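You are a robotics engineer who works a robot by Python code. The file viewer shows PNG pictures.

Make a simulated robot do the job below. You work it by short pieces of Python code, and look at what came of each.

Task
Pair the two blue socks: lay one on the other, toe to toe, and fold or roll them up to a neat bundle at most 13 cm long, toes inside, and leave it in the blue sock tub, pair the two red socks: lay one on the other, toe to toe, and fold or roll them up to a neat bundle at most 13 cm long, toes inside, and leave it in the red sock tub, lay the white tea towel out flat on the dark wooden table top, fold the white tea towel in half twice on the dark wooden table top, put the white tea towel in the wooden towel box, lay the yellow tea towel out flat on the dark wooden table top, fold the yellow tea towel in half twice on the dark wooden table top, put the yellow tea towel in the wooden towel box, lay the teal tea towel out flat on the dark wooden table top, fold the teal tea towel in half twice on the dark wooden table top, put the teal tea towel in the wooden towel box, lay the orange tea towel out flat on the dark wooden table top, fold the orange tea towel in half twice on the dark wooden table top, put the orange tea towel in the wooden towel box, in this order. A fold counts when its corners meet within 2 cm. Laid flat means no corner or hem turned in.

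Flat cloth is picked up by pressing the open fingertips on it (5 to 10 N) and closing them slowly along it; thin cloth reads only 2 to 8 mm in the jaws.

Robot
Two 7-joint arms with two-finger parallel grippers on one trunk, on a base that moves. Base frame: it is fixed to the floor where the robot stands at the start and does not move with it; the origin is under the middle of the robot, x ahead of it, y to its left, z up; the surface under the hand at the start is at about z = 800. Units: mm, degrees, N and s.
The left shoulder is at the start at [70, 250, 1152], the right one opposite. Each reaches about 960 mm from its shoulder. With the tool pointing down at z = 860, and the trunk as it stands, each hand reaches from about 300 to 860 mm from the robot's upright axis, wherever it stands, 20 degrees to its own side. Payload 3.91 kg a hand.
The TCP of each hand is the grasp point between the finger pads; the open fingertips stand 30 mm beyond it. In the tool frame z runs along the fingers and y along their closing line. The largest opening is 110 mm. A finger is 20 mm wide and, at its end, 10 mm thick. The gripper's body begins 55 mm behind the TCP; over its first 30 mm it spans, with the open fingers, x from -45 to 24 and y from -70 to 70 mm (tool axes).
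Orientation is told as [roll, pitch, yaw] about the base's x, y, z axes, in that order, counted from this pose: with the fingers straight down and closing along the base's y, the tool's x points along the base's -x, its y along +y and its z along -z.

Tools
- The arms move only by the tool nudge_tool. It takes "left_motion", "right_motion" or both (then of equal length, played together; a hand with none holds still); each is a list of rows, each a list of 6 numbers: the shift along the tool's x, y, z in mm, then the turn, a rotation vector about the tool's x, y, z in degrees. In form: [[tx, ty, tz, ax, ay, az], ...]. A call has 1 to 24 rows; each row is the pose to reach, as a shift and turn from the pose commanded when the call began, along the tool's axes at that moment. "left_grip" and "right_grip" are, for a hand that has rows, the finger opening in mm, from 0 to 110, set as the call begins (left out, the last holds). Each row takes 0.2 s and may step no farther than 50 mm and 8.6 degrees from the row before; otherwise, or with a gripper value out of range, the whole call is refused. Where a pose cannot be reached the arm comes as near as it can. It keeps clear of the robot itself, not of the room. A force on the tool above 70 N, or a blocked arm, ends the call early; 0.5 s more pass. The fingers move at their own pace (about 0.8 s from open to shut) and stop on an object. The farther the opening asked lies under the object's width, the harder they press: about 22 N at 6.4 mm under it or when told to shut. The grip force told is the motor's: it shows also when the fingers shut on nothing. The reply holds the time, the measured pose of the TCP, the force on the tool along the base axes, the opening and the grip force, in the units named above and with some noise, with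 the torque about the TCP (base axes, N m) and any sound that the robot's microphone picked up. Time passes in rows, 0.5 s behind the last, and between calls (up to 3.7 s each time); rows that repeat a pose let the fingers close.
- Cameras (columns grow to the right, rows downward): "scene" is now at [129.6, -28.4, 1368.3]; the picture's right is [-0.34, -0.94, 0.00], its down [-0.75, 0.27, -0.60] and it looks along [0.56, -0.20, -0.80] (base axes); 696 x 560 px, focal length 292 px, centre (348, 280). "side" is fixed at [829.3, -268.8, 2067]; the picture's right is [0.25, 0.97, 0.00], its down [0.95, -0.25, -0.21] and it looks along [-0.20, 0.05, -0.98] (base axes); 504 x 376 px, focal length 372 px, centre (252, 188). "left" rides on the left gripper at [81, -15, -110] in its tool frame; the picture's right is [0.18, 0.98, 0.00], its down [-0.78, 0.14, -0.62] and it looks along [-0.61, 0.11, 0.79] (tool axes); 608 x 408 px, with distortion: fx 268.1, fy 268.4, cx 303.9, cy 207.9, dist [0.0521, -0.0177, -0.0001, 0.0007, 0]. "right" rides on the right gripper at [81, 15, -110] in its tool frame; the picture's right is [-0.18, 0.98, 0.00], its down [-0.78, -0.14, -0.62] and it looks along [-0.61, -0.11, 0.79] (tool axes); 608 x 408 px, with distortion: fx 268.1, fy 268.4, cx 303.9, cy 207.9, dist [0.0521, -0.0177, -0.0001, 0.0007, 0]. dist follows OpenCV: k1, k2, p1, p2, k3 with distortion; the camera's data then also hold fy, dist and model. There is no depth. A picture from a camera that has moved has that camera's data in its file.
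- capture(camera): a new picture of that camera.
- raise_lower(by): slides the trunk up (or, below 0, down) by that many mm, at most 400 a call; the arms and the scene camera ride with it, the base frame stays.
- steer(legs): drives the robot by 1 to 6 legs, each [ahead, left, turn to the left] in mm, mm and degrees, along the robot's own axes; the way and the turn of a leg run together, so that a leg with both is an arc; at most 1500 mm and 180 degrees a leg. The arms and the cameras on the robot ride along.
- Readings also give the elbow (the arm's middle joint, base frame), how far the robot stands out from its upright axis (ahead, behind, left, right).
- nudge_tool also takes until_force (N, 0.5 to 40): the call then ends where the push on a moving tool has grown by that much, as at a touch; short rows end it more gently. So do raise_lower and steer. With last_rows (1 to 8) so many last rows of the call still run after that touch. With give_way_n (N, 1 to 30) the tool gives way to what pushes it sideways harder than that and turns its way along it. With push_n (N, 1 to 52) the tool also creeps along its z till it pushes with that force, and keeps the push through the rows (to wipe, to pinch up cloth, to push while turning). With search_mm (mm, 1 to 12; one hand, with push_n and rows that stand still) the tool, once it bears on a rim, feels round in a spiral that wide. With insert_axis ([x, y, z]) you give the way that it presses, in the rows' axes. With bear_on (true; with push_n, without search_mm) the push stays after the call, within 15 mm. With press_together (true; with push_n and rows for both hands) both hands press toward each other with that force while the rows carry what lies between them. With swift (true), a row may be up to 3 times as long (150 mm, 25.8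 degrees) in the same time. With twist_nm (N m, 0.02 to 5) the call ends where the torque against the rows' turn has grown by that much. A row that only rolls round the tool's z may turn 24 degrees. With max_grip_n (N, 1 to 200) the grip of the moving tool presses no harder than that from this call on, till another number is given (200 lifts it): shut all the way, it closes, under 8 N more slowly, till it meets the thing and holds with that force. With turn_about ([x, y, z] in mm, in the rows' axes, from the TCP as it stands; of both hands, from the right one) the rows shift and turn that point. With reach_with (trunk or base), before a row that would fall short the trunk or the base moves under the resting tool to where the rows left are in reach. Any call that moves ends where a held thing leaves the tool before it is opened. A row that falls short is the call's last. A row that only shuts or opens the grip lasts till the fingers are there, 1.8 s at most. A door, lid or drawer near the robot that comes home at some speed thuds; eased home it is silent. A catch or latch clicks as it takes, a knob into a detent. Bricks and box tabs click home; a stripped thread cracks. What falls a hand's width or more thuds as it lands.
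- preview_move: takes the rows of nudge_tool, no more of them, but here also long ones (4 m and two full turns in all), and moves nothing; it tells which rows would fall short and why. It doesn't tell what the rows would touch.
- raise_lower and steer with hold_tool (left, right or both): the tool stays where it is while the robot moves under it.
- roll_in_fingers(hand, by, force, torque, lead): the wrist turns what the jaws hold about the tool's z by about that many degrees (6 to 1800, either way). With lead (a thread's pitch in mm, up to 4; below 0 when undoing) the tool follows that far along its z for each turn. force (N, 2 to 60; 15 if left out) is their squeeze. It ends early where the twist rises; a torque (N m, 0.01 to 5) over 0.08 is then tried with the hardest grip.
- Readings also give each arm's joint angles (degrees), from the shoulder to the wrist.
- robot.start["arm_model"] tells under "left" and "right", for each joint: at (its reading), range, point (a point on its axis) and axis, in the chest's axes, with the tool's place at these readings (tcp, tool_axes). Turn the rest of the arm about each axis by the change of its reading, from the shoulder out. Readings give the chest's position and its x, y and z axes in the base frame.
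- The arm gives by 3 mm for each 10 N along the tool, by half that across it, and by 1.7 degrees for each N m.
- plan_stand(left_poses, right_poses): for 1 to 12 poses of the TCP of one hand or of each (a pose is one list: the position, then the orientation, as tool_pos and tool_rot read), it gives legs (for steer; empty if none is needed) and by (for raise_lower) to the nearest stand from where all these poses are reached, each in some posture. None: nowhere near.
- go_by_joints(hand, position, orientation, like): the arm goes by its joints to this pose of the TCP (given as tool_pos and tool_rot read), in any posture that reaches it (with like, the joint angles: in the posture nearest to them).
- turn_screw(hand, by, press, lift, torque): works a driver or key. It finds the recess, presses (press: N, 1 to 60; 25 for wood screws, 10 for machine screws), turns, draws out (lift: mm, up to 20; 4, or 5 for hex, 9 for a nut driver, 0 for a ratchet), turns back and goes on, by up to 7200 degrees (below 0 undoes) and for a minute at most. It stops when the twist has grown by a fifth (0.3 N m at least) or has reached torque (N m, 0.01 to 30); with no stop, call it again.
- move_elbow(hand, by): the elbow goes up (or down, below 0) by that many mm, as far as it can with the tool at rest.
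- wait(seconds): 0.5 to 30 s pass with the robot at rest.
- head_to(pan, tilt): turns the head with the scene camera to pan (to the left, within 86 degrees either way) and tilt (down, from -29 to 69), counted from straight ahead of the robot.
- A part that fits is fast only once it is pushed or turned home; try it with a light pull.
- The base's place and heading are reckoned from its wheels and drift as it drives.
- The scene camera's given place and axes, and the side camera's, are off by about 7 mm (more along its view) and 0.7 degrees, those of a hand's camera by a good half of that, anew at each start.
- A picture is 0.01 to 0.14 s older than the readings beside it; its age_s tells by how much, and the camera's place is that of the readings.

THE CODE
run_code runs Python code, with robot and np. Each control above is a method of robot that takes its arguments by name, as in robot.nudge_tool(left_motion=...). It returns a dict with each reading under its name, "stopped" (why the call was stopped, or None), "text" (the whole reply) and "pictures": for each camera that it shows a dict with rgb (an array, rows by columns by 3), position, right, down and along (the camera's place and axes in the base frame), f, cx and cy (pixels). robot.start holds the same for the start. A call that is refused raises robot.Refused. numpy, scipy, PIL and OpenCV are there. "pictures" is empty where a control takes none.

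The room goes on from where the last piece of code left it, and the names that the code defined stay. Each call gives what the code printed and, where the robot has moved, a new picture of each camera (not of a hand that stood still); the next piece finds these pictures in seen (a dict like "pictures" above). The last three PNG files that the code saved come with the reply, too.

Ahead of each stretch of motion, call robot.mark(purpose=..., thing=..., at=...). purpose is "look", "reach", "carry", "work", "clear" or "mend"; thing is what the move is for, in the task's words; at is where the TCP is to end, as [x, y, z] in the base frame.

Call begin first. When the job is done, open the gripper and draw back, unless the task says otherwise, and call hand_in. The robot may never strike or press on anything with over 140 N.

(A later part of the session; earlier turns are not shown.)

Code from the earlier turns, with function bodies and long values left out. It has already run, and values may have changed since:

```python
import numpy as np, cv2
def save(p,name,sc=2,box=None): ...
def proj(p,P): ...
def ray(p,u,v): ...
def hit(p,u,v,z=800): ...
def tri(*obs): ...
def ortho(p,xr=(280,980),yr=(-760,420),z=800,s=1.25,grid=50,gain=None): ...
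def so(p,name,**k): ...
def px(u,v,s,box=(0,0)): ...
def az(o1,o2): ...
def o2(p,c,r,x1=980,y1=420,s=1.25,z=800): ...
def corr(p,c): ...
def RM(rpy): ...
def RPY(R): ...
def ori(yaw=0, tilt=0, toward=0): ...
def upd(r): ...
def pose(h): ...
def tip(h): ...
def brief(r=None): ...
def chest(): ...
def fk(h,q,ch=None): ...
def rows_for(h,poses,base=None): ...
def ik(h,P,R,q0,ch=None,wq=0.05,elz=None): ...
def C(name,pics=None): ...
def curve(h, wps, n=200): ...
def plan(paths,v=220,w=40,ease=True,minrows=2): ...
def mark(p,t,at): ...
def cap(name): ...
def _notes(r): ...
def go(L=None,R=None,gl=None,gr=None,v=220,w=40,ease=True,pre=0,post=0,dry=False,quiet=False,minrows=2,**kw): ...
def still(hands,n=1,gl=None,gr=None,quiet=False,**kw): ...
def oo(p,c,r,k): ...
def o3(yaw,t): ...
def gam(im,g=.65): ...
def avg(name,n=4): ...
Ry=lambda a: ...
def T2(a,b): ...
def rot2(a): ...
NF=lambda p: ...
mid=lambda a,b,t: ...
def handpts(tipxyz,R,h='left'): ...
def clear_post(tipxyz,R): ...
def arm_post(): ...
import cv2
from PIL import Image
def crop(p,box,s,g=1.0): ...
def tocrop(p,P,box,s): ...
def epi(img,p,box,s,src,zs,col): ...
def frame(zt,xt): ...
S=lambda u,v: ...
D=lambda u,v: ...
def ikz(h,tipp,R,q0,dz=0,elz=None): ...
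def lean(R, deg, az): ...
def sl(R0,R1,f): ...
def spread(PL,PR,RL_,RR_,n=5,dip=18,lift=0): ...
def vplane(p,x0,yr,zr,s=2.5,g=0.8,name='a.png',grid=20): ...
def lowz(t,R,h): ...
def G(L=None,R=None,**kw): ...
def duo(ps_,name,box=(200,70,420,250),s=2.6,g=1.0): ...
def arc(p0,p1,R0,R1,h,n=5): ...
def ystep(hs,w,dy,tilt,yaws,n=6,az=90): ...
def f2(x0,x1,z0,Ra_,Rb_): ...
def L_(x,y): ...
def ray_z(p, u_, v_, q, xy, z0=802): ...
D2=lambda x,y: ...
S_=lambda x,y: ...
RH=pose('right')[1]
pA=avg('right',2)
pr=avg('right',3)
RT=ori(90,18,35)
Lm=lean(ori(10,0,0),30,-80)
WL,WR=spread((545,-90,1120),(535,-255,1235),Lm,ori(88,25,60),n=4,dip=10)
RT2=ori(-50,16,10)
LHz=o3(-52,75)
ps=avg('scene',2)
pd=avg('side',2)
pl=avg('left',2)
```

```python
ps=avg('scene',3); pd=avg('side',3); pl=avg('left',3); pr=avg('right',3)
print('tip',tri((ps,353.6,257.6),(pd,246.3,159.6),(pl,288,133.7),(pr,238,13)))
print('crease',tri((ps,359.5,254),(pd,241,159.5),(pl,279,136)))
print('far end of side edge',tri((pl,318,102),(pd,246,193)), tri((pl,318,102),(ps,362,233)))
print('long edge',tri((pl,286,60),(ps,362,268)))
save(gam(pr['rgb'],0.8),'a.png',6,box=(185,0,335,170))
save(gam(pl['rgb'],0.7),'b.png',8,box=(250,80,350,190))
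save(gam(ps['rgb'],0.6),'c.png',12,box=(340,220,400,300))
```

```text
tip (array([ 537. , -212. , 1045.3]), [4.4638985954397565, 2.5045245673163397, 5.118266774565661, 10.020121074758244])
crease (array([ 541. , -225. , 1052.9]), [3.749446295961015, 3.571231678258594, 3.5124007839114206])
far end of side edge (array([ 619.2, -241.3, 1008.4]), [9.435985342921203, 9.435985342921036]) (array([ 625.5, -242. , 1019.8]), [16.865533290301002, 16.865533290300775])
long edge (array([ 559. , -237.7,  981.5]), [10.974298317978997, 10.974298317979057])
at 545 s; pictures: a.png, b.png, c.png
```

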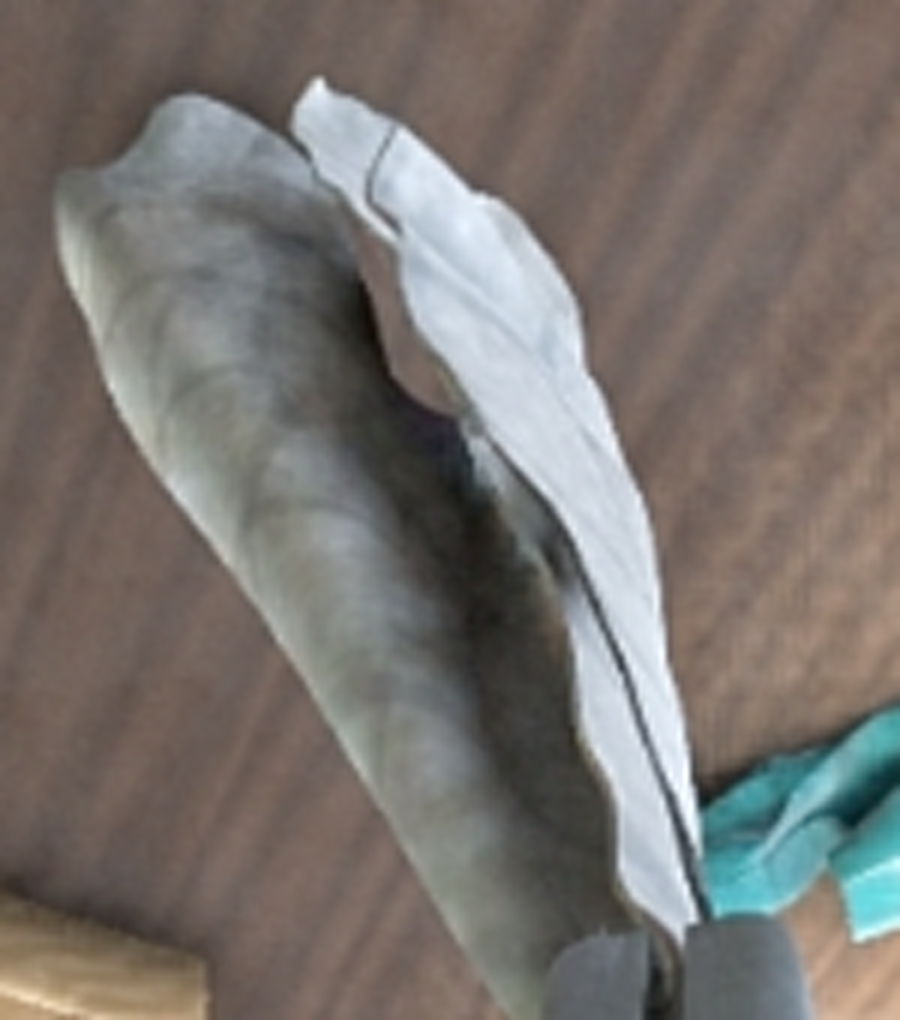

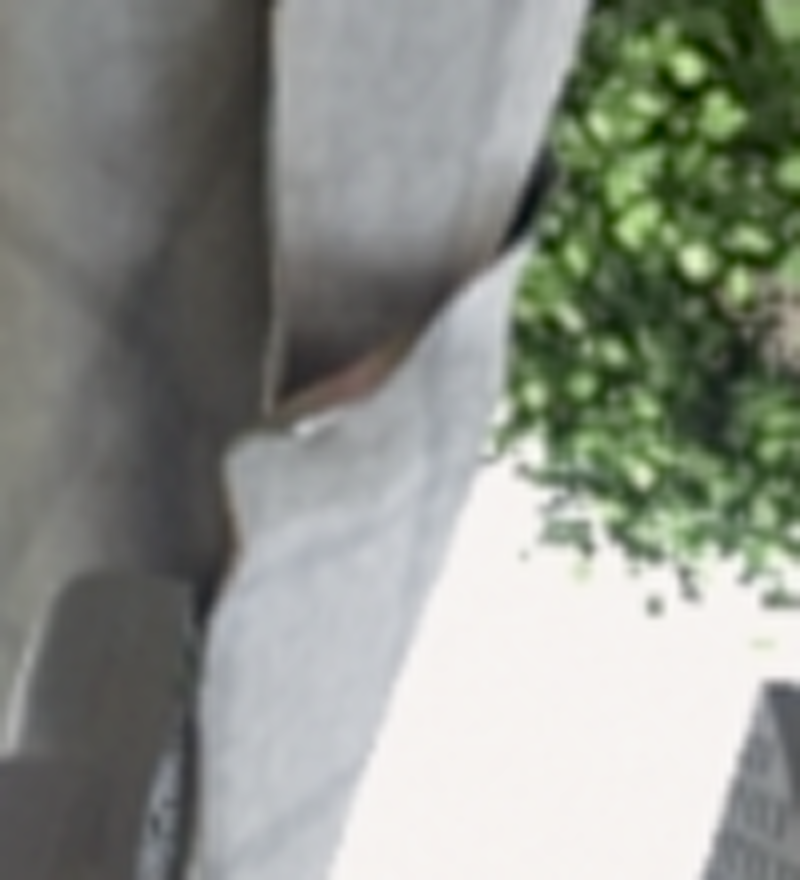

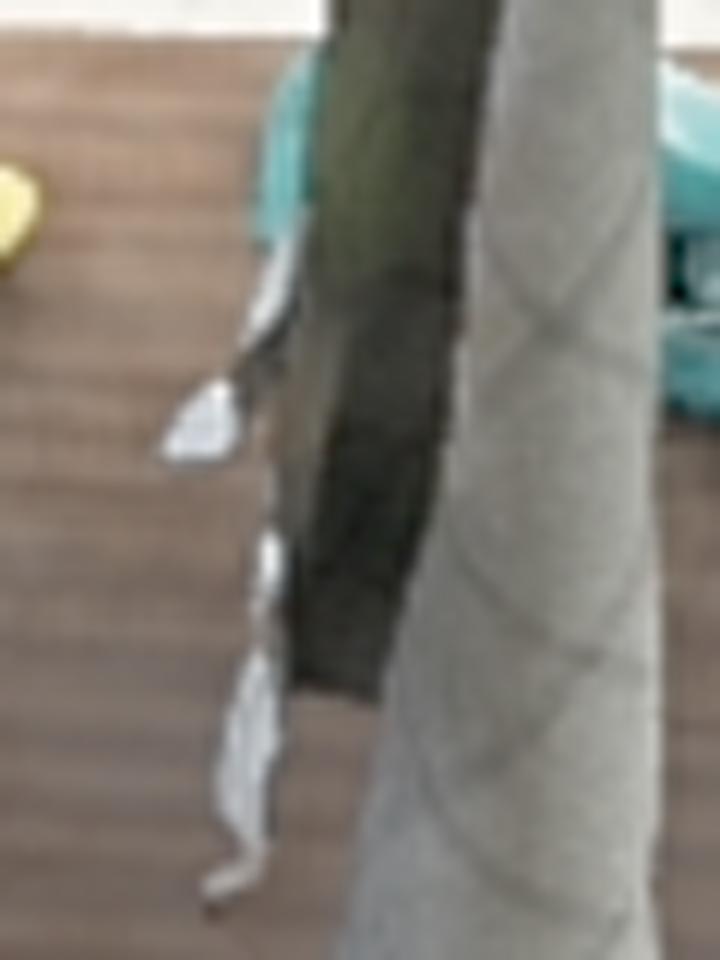

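```python
LF=ori(0,88,-90)
mark('reach','white tea towel',(549,-226,1048))
r=G(L=[((520,-130,1050),sl(pose('left')[1],LF,.65)),((549,-180,1049),LF)],gl=26,v=150,w=55)
pl=avg('left',3); ps=avg('scene',3)
box=(230,70,400,230)
img=crop(pl,box,5,0.7).copy()
for q in [(537,-212,1045),(541,-225,1053),(549,-226,1049)]:
    cv2.circle(img,tocrop(pl,np.array(q,float),box,5),5,(255,0,0),1)
Image.fromarray(img).save('a.png')
save(gam(ps['rgb'],0.6),'c.png',10,box=(300,220,400,300))
```

```text
t 547.6 stopped None
  left tcp [ 548.5 -151.  1049.7] tip [ 548.4 -181.  1048.7] rot [-88.    0.1  -0.1] F [-0.2  1.9  1.3] w 26.3 g 0.0 
      q [ 41.4  40.9 -53.5 102.8 135.3 -43.   12.6] el [ 287.1  301.1 1023.8]
  right tcp [ 546.7 -249.9 1292.7] tip [ 554.9 -248.4 1263.9] rot [ 14.2  -7.8 -51.1] F [-0.4  0.  -0.3] w 1.8 g 22.2 
      q [ 146.1   19.1 -125.1  102.8  126.9  -63.9  114.1] el [ 293.9 -564.  1561.9]
at 548 s; pictures: scene, left, side, a.png, c.png
```

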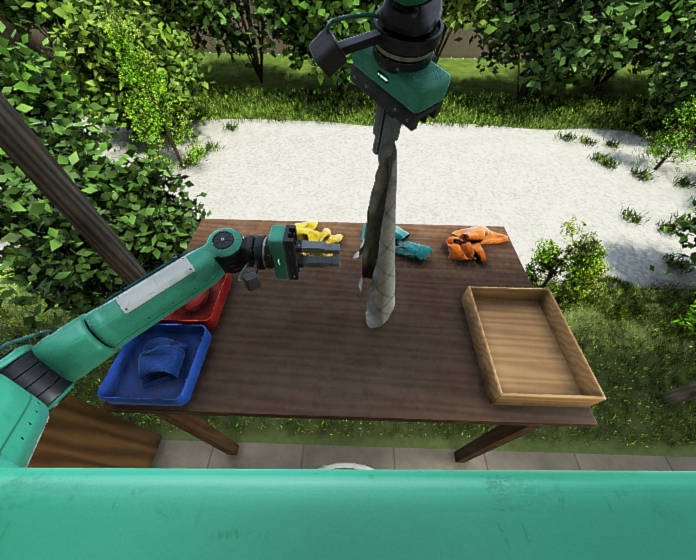

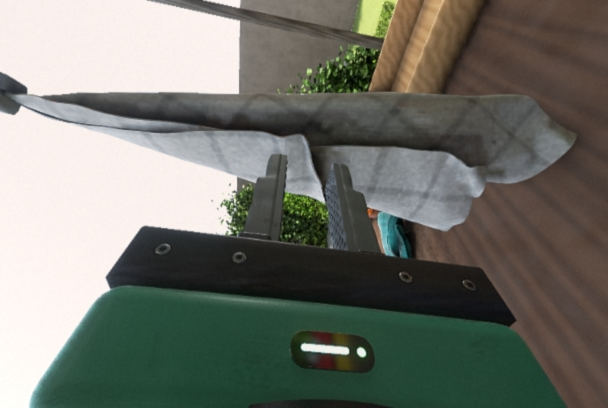

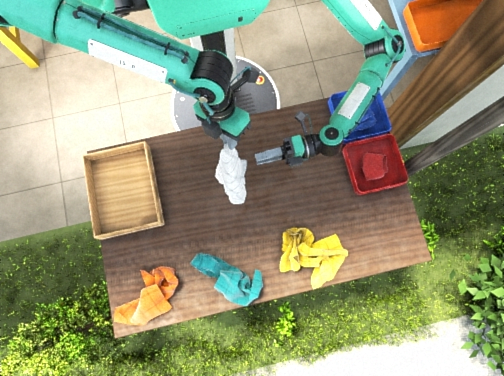

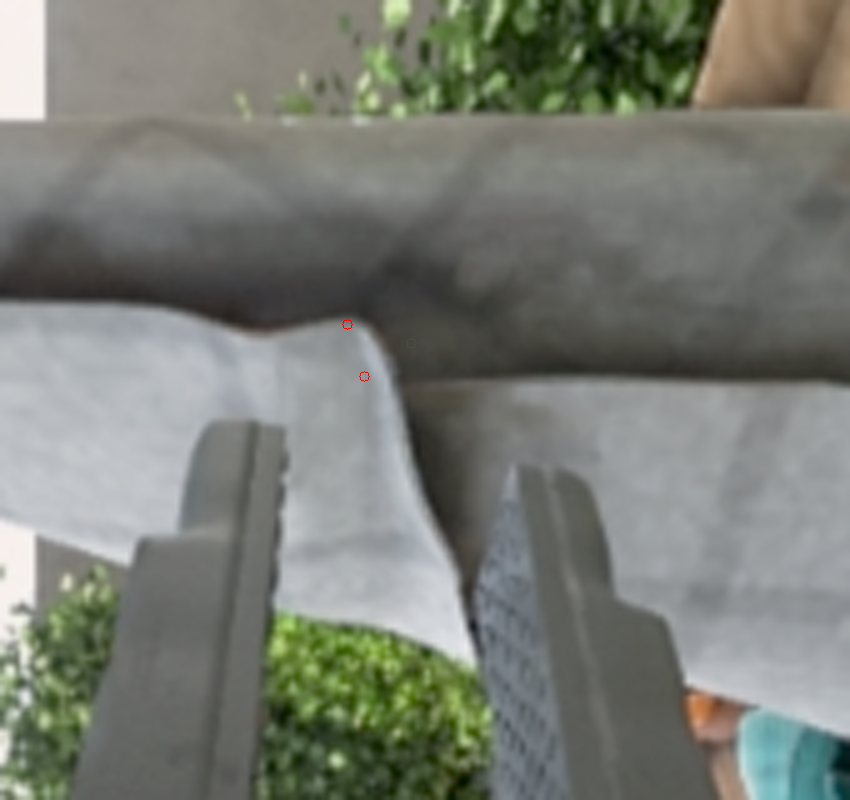

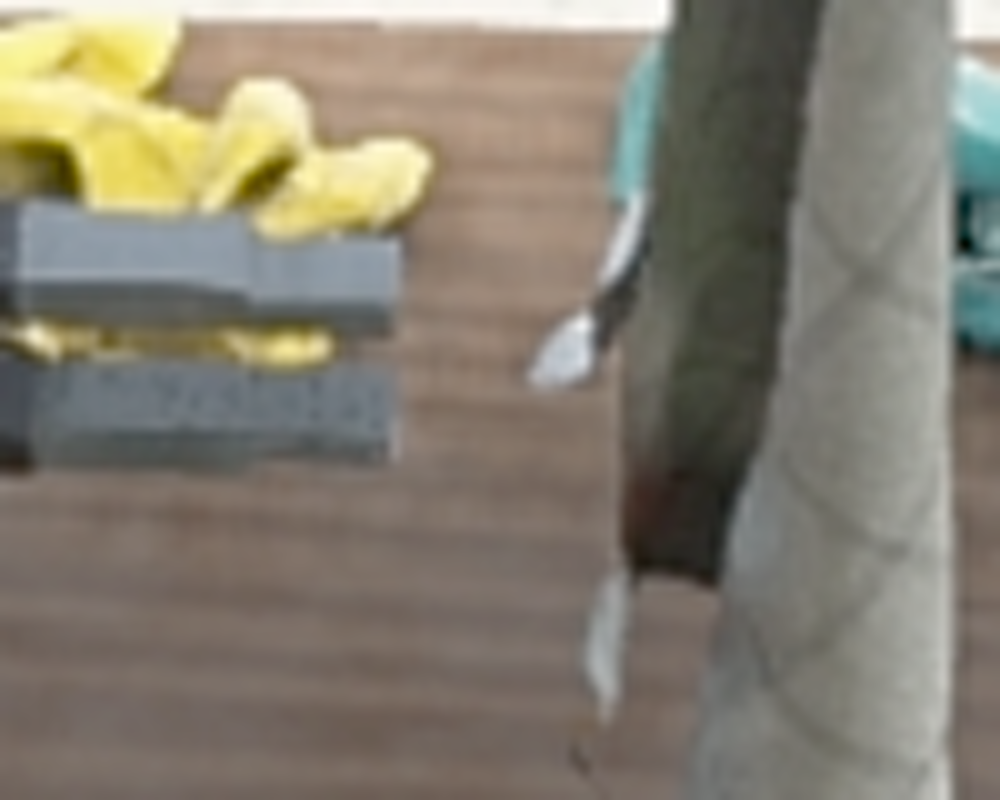

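```python
r=G(L=[((547,-215,1048),LF),((547,-232,1050),LF),((547,-233,1056),LF)],v=50,quiet=True)
pA=avg('left',2)
r=still(['left'],1,gl=0)
pl=avg('left',3); ps=avg('scene',3)
duo([pA,pl],'a.png',g=0.7)
save(gam(ps['rgb'],0.6),'c.png',10,box=(300,220,400,300))
```

```text
t 551.2 stopped None
  left tcp [ 548.  -202.6 1057.3] tip [ 548.  -232.6 1056.3] rot [-88.   -0.3  -0.1] F [-0.5  2.   1.3] w 1.8 g 20.0 
      q [ 44.9  36.1 -57.8 102.8 131.4 -37.7  16.3] el [ 313.8  272.8 1021.8]
  right tcp [ 547.  -250.2 1292.6] tip [ 555.2 -248.7 1263.8] rot [ 14.2  -7.8 -51.1] F [-0.3  0.1 -0.4] w 1.8 g 21.9 
      q [ 146.1   19.1 -125.   102.7  126.9  -64.   114.1] el [ 293.9 -564.  1561.9]
at 552 s; pictures: scene, left, side, a.png, c.png
```

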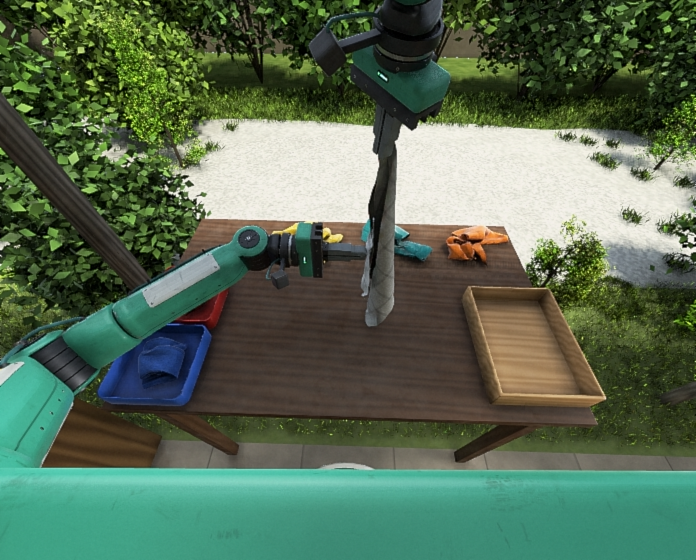

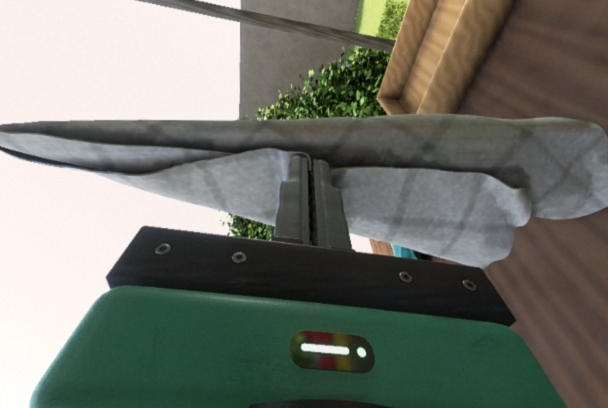

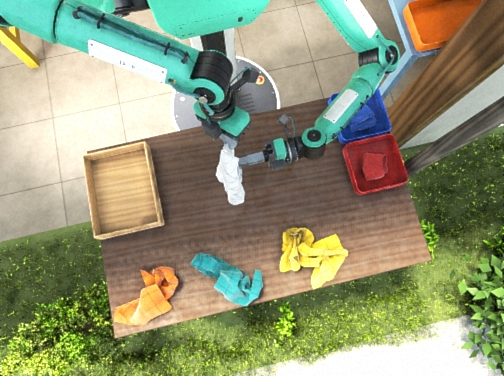

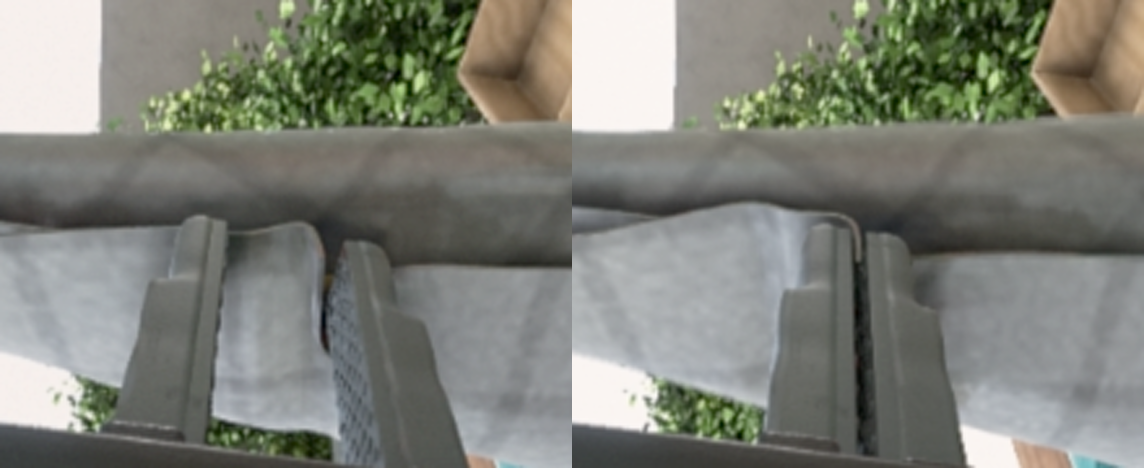

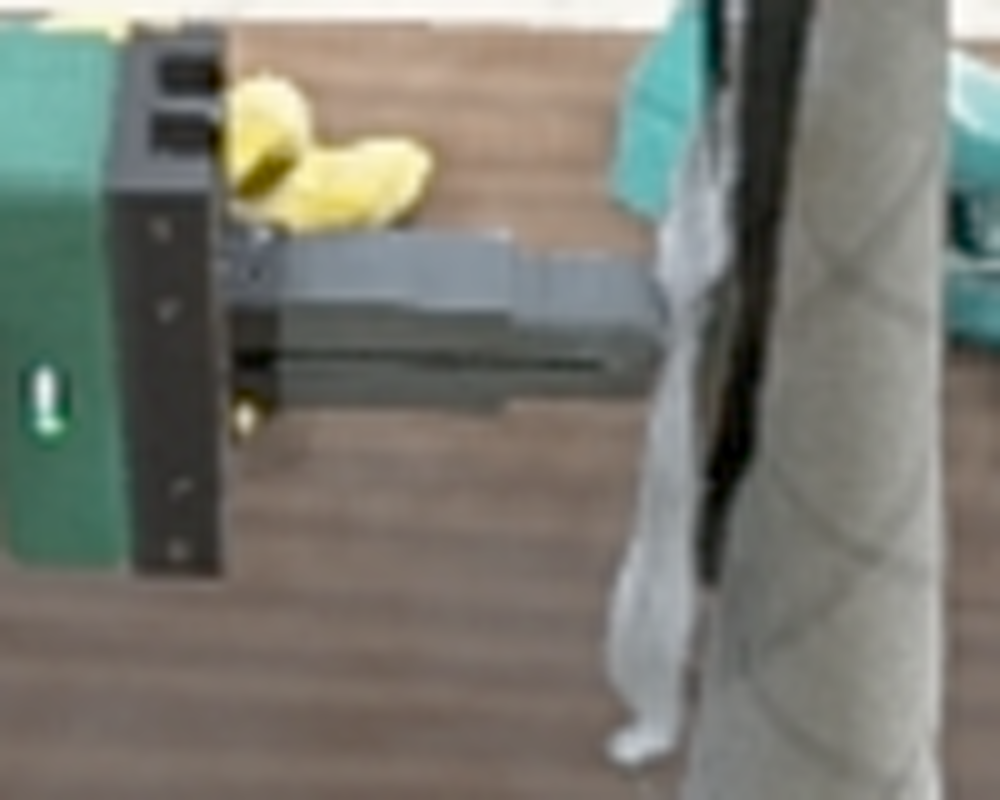

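```python
LS=ori(0,38,-90); RS=lean(o3(90,20),5,0)
mark('work','white tea towel',(690,-100,1195))
WL,WR=spread((660,-101,1195),(660,-337,1198),LS,RS,n=5,dip=14)
r=G(L=WL,R=WR,v=170,w=45)
upd(robot.wait(seconds=1.0))
ps=avg('scene',2); pd=avg('side',2)
save(gam(ps['rgb'],0.65),'a.png',4,box=(230,100,490,330))
save(gam(pd['rgb'],1.3),'b.png',6,box=(170,130,330,260))
```

```text
t 557.1 stopped None
  left tcp [ 660.5  -81.8 1218.5] tip [ 660.4 -100.2 1194.8] rot [-37.9   0.2   0. ] F [-0.6  0.5  0.8] w 1.8 g 19.9 
      q [ 91.9  37.7 -74.5  84.6 115.2 -78.2  48.2] el [ 399.1  281.1 1265.9]
  right tcp [ 657.5 -347.2 1226.3] tip [ 660.1 -337.  1198.2] rot [ -5.5 -19.8  91.7] F [ 0.2  0.3 -0.2] w 1.8 g 21.9 
      q [ 114.7   36.9 -103.8   86.8  119.1  -74.4  -43.9] el [ 373.1 -672.8 1384.1]
at 559 s; pictures: scene, right, left, side, a.png, b.png
```

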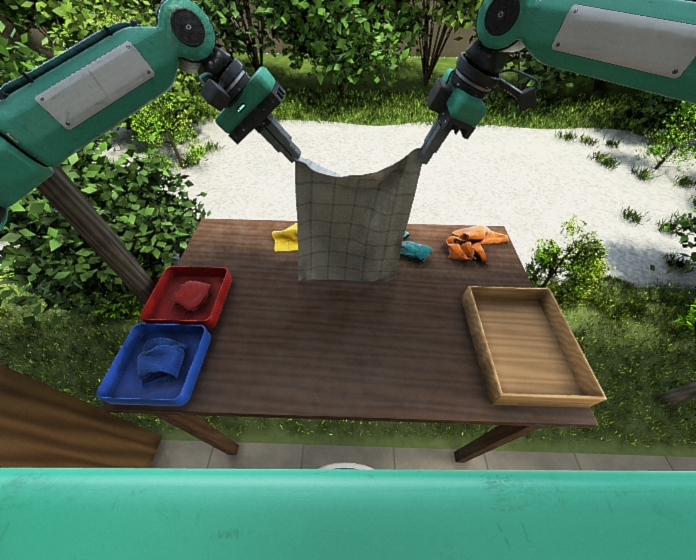

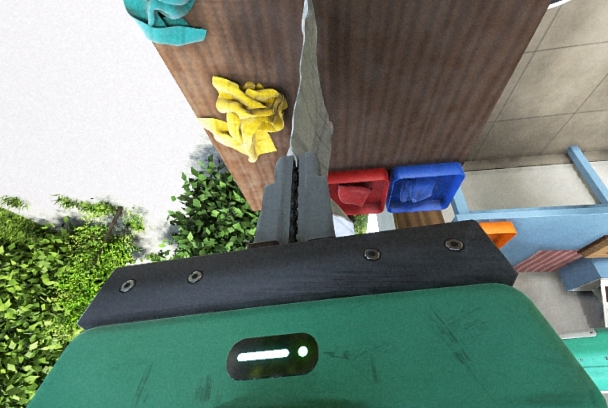

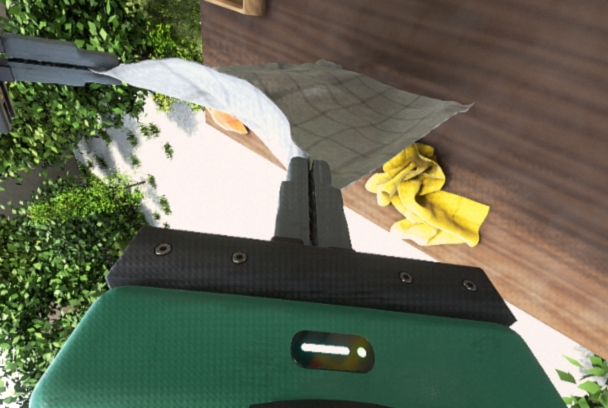

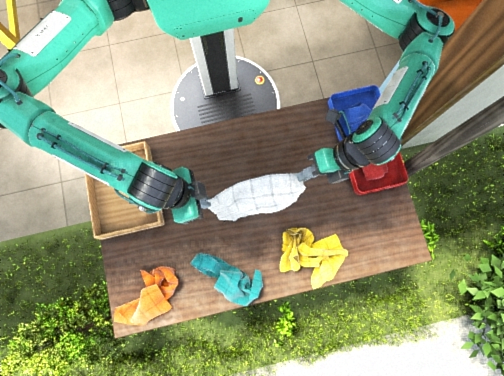

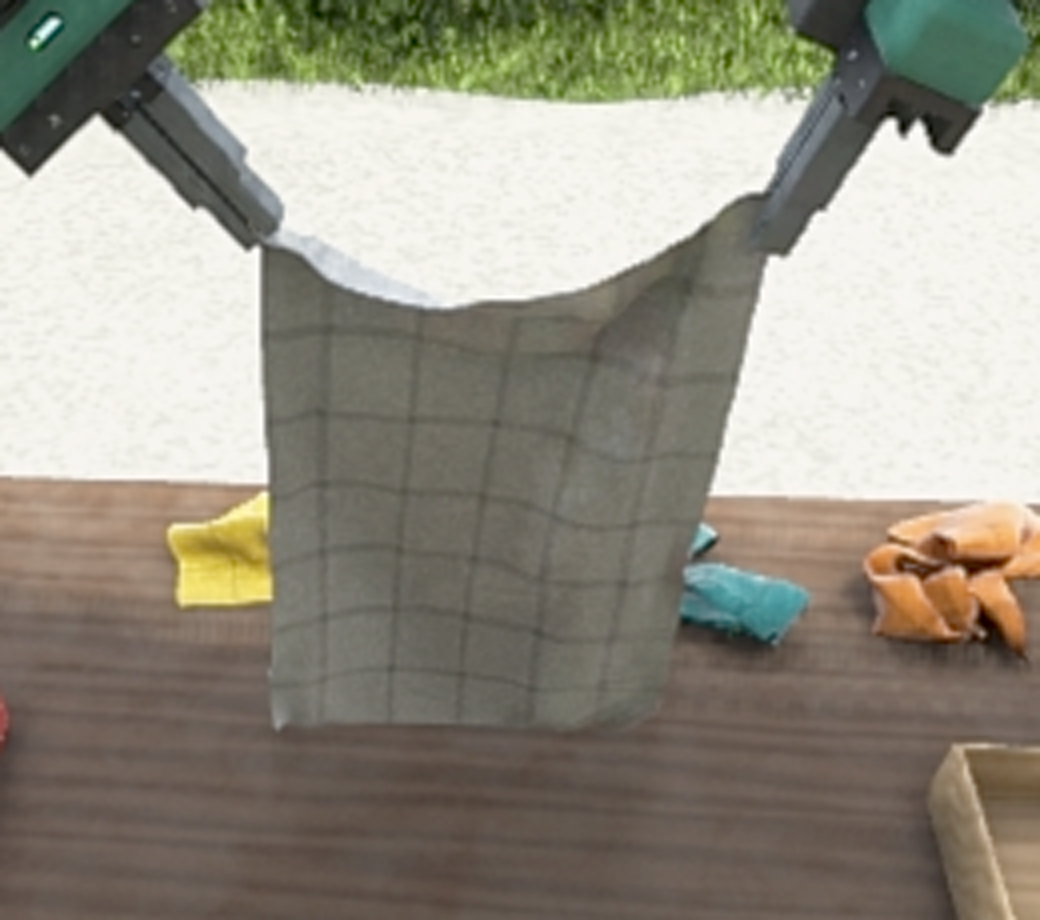

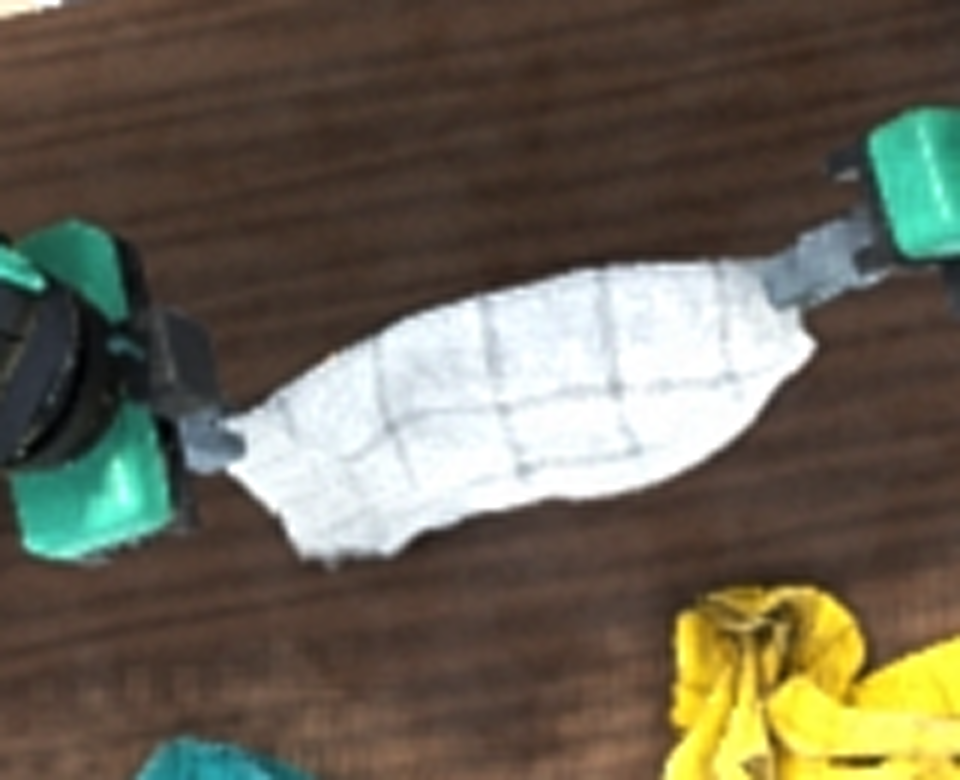

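```python
def laypath(xe,ze,y,Ra_,Rb_,x0=695,dz=0):
    P=[(x0,1192,0),(x0-24,1143,.08),(x0-108,1050,.3),(x0-208,950,.55),(xe+62,868,.82),(xe,ze,1)]
    return [((x,y,z+(dz if i<5 else 0)),sl(Ra_,Rb_,f)) for i,(x,z,f) in enumerate(P)]
LE=ori(0,30,-90); RE=lean(o3(90,14),36,0)
mark('work','white tea towel',(336,-96,815))
r=G(L=laypath(338,814,-96,LS,LE),R=laypath(351,824,-342,RS,RE,dz=4),v=170)
ps=avg('scene',3); pd=avg('side',3)
kf=dict(xr=(290,790),yr=(-420,-20),z=802,s=2.2,grid=50)
so(ps,'a.png',**kf); so(pd,'b.png',gain=1.5,**kf)
```

```text
t 563.5 stopped None
  left tcp [336.8 -82.1 839.3] tip [336.9 -97.2 813.4] rot [-30.2  -0.2   0.1] F [-0.3  0.5  0.9] w 1.8 g 20.7 
      q [ 55.2  54.3 -99.5 130.1  53.7 -46.2  80.4] el [ 273.8  365.  1105.7]
  right tcp [ 332.5 -348.9  848.7] tip [ 349.6 -341.6  825.2] rot [-36.8 -11.4  98.4] F [-0.1 -0.1  0.6] w 1.8 g 22.4 
      q [  63.8   47.8 -126.1  140.6   -6.5  -74.1   24.3] el [ 316.8 -733.9 1115.9]
at 564 s; pictures: scene, right, left, side, a.png, b.png
```

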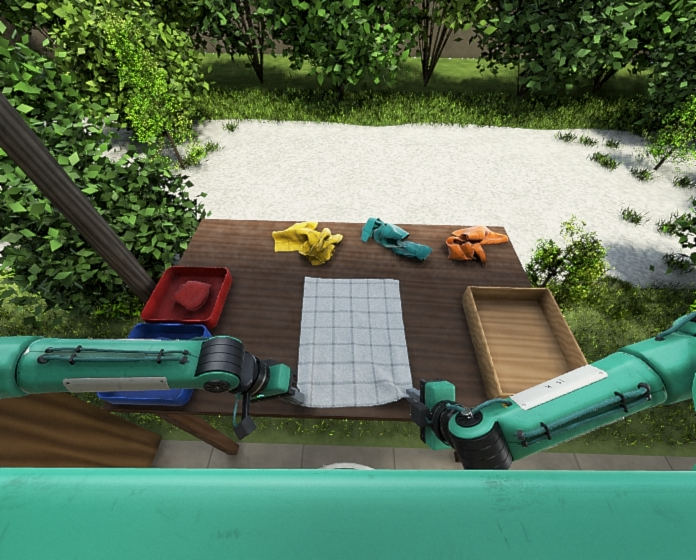

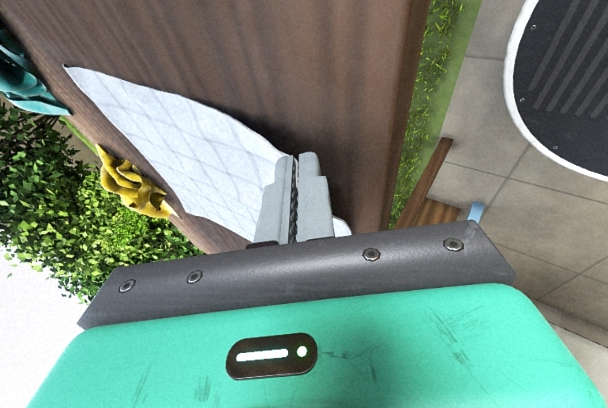

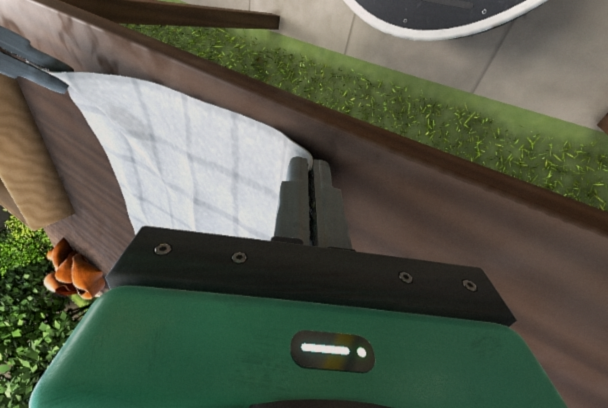

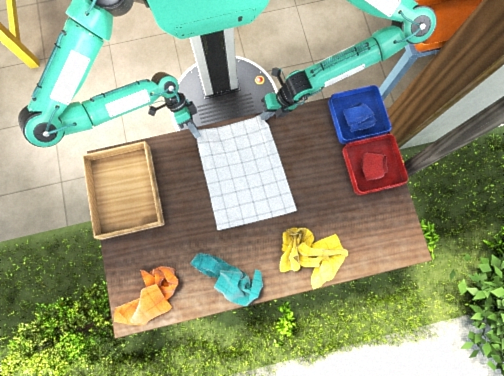

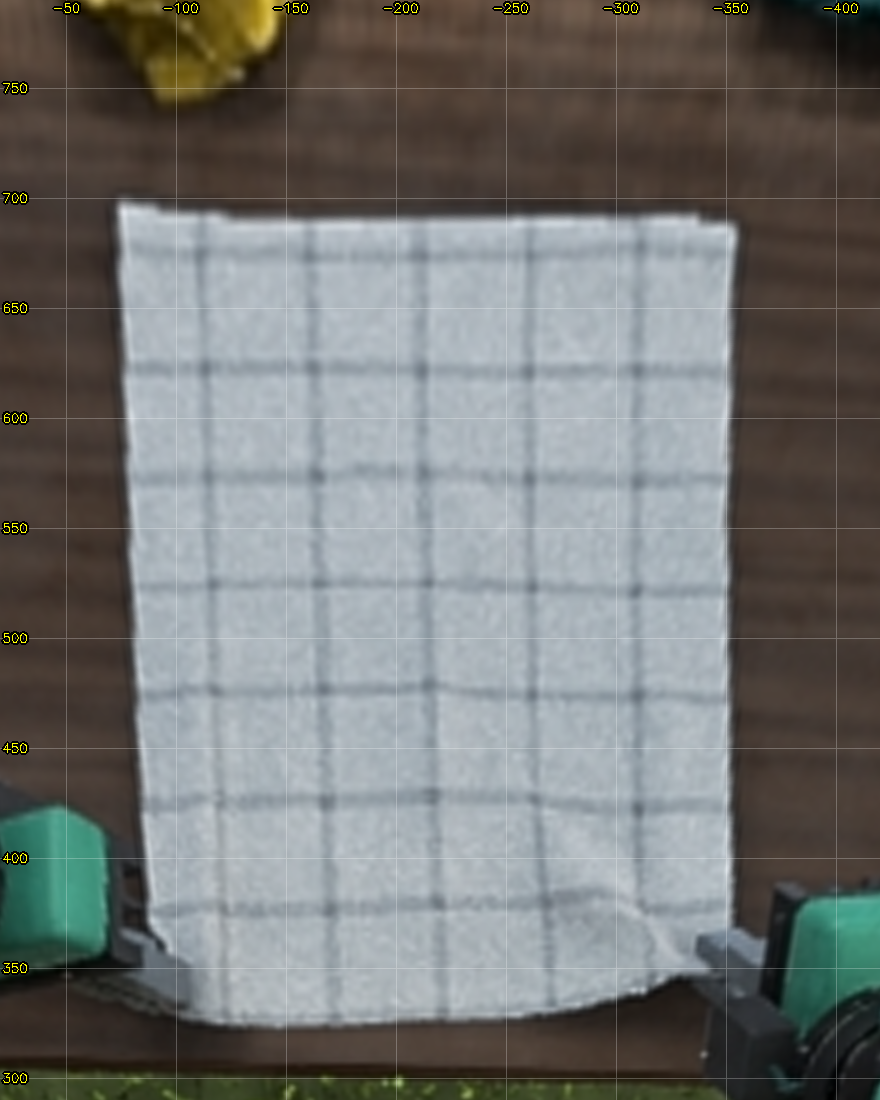

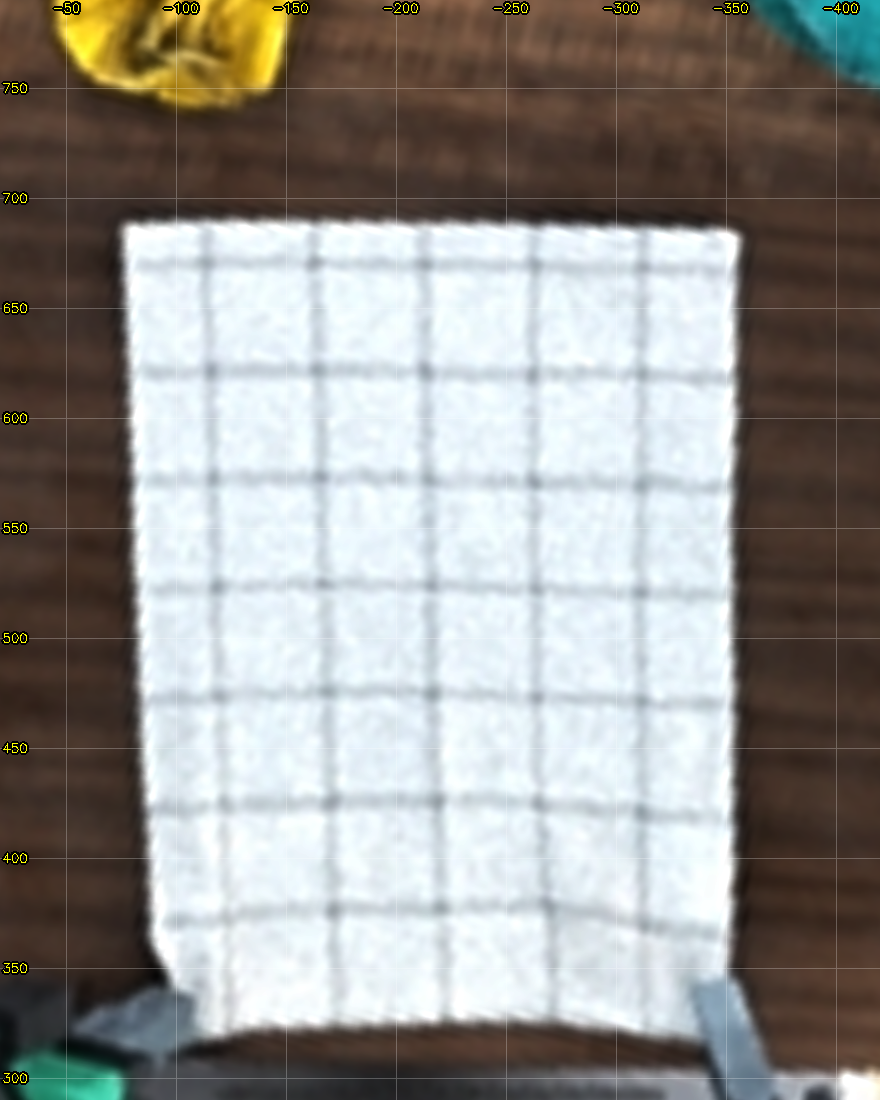

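```python
pr=avg('right',4)
save(gam(pr['rgb'],1.3),'a.png',8,box=(45,45,175,150))
save(gam(ps['rgb'],1.0),'b.png',9,box=(295,265,415,305))
```

```text
at 564 s; pictures: a.png, b.png
```

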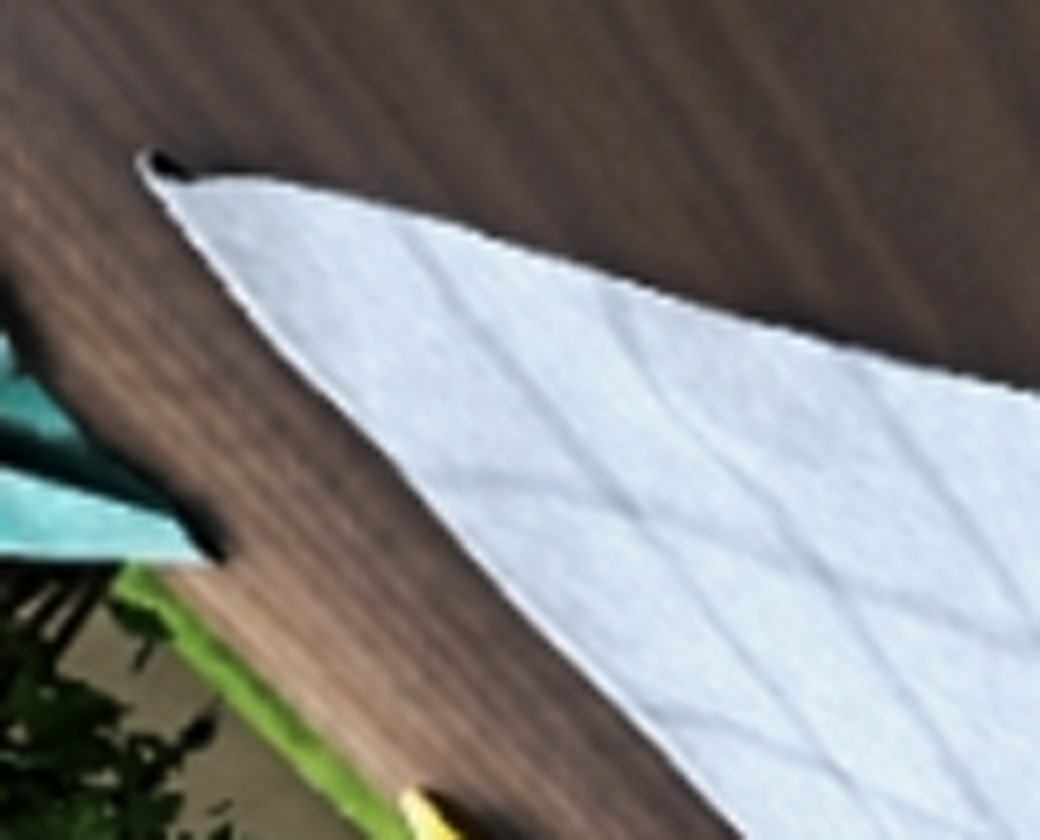

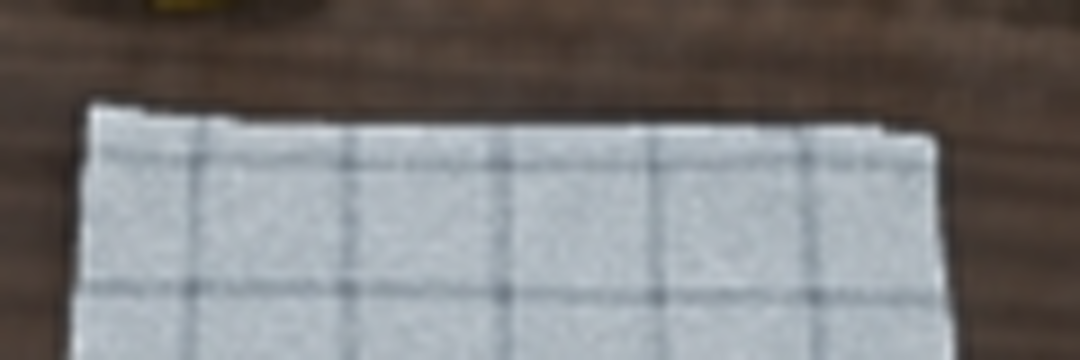

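```python
mark('mend','white tea towel',(718,-96,1205))
def uppath(y,Ra_,Rb_,dz=0):
    return [((x,y,z+dz),sl(Ra_,Rb_,f)) for x,z,f in [(385,870,.2),(450,1000,.5),(560,1140,.8),(670,1200,1),(716,1207,1)]]
r=G(L=uppath(-96,LE,LS),R=uppath(-342,RE,RS,4),v=200)
upd(robot.wait(seconds=2.0))
ps=avg('scene',2); pd=avg('side',2); pl=avg('left',2); pr=avg('right',2)
save(gam(ps['rgb'],0.65),'a.png',8,box=(285,225,415,305))
save(gam(pl['rgb'],0.8),'b.png',4,box=(290,30,520,200))
```

```text
t 567.4 stopped None
  left tcp [ 717.   -78.5 1230. ] tip [ 717.   -97.  1206.4] rot [-38.    0.1   0. ] F [-0.6  0.7  0.7] w 1.8 g 20.3 
      q [ 93.8  31.4 -75.4  69.9 116.4 -81.8  40.6] el [ 421.   243.9 1278.1]
  right tcp [ 714.8 -352.1 1238.6] tip [ 717.2 -341.9 1210.5] rot [ -5.3 -19.8  91.9] F [ 0.3  0.4 -0.7] w 1.8 g 21.5 
      q [110.2  31.4 -98.8  72.2 117.7 -80.3 -50.8] el [ 401.  -639.9 1369. ]
at 571 s; pictures: scene, right, left, side, a.png, b.png
```

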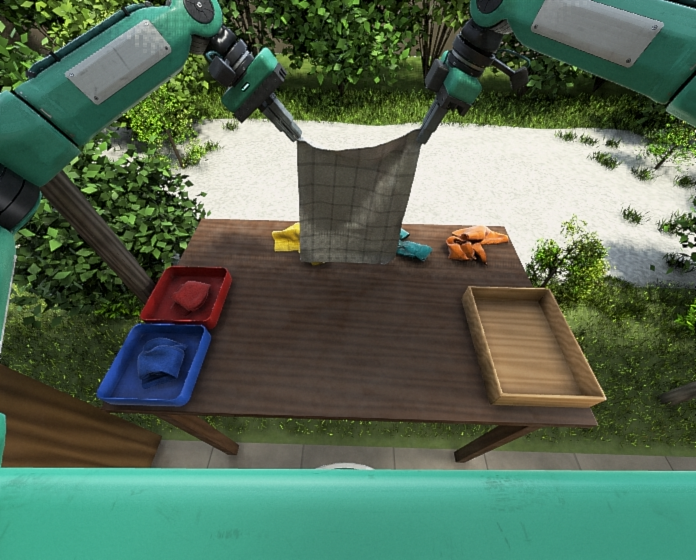

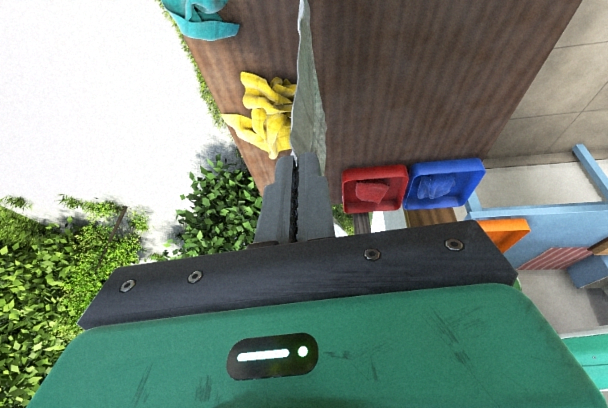

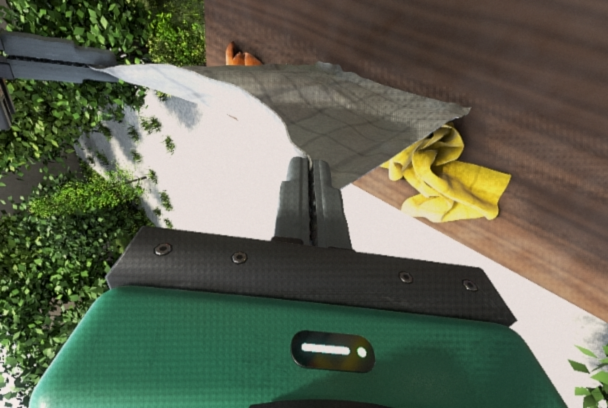

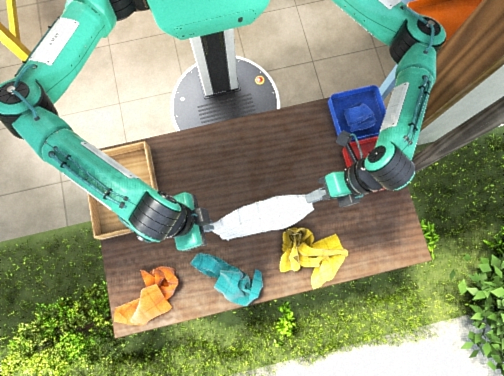

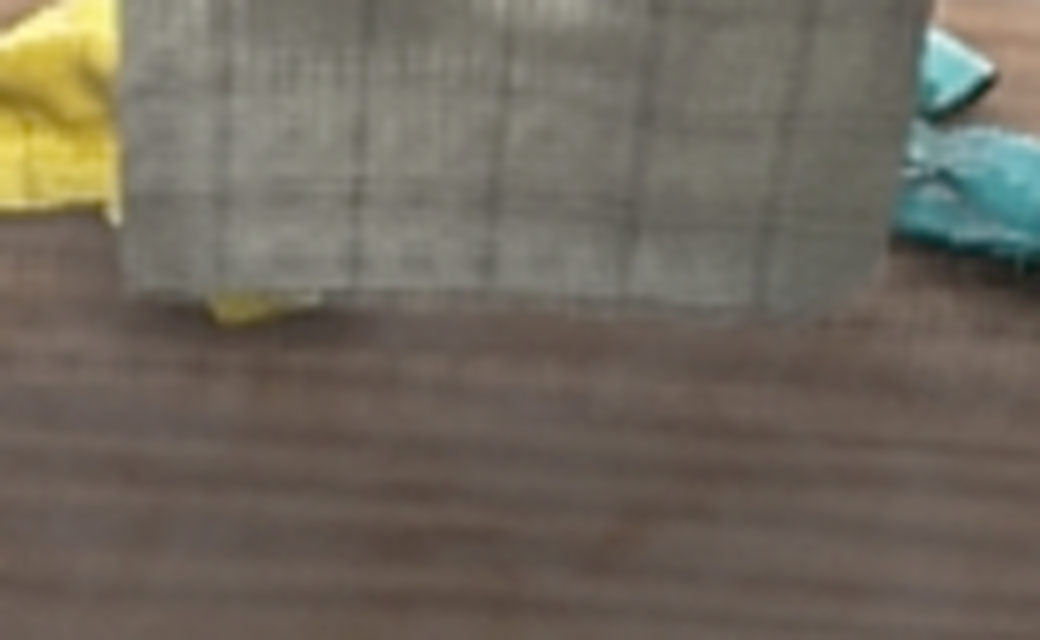

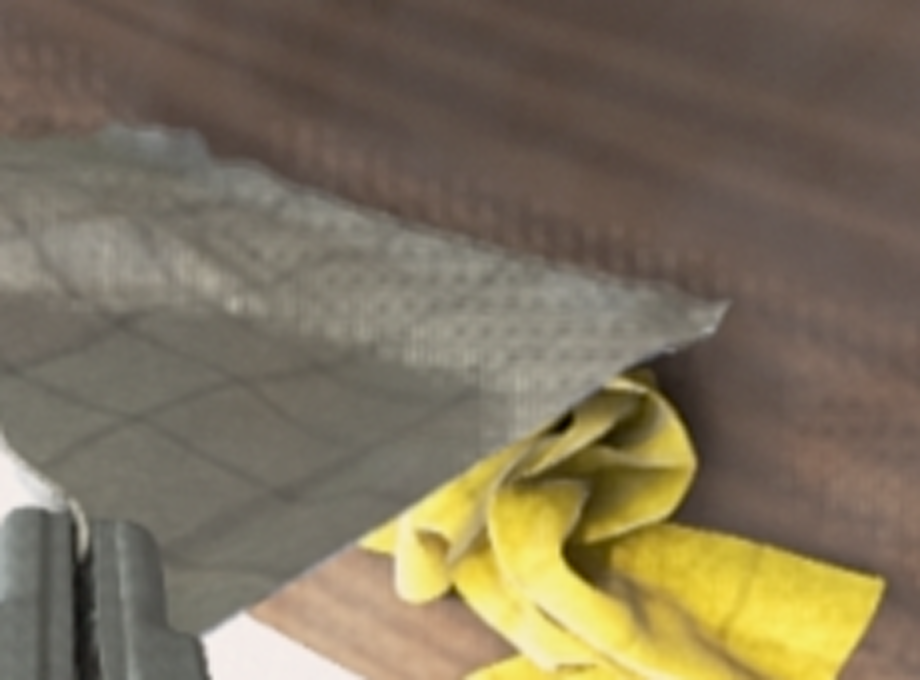

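```python
print(tri((pl,472,105),(ps,301,262)), tri((pl,331,62),(ps,383,265.5)), tri((pl,400,90),(ps,335,262)))
```

```text
(array([715.8, -65.8, 844.4]), [0.6448757685224608, 0.6448757685223566]) (array([ 714.9, -311.5,  841.2]), [7.030119876681977, 7.030119876681832]) (array([ 723.5, -170. ,  842.3]), [5.480750250736427, 5.480750250736415])
at 571 s; pictures: none, as the robot has not moved
```

```python
def laypath(xe,ze,y,Ra_,Rb_,x0=728,zt=1165,dz=0):
    P=[(x0-55,zt-22,.06),(x0-135,zt-85,.25),(x0-225,zt-170,.5),(x0-315,zt-272,.8)]
    return [((x,y,z+dz),sl(Ra_,Rb_,f)) for x,z,f in P]+[((xe,y,ze),Rb_)]
mark('work','white tea towel',(336,-96,815))
r=G(L=[((729,-96,1176),LS)],R=[((729,-342,1180),RS)],v=35,quiet=True)
r=G(L=laypath(337,813,-96,LS,LE),R=laypath(350,822,-342,RS,RE,dz=4),v=170)
ps=avg('scene',3); pd=avg('side',3)
so(ps,'a.png',**kf); so(pd,'b.png',gain=1.5,**kf)
```

```text
t 576.5 stopped None
  left tcp [338.  -78.6 837.3] tip [338.  -93.5 811.2] rot [-29.7  -0.1   0. ] F [-0.3  0.5  0.8] w 1.8 g 20.1 
      q [ 54.8  54.7 -98.9 129.9  54.1 -46.7  79.6] el [ 271.  366. 1105.]
  right tcp [ 331.1 -348.3  847. ] tip [ 348.1 -340.9  823.4] rot [-36.7 -11.5  98.5] F [0.  0.2 0.2] w 1.8 g 21.9 
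      q [  62.8   47.9 -125.3  140.5   -6.6  -74.1   23.7] el [ 314.1 -735.  1112.2]
at 577 s; pictures: scene, right, left, side, a.png, b.png
```

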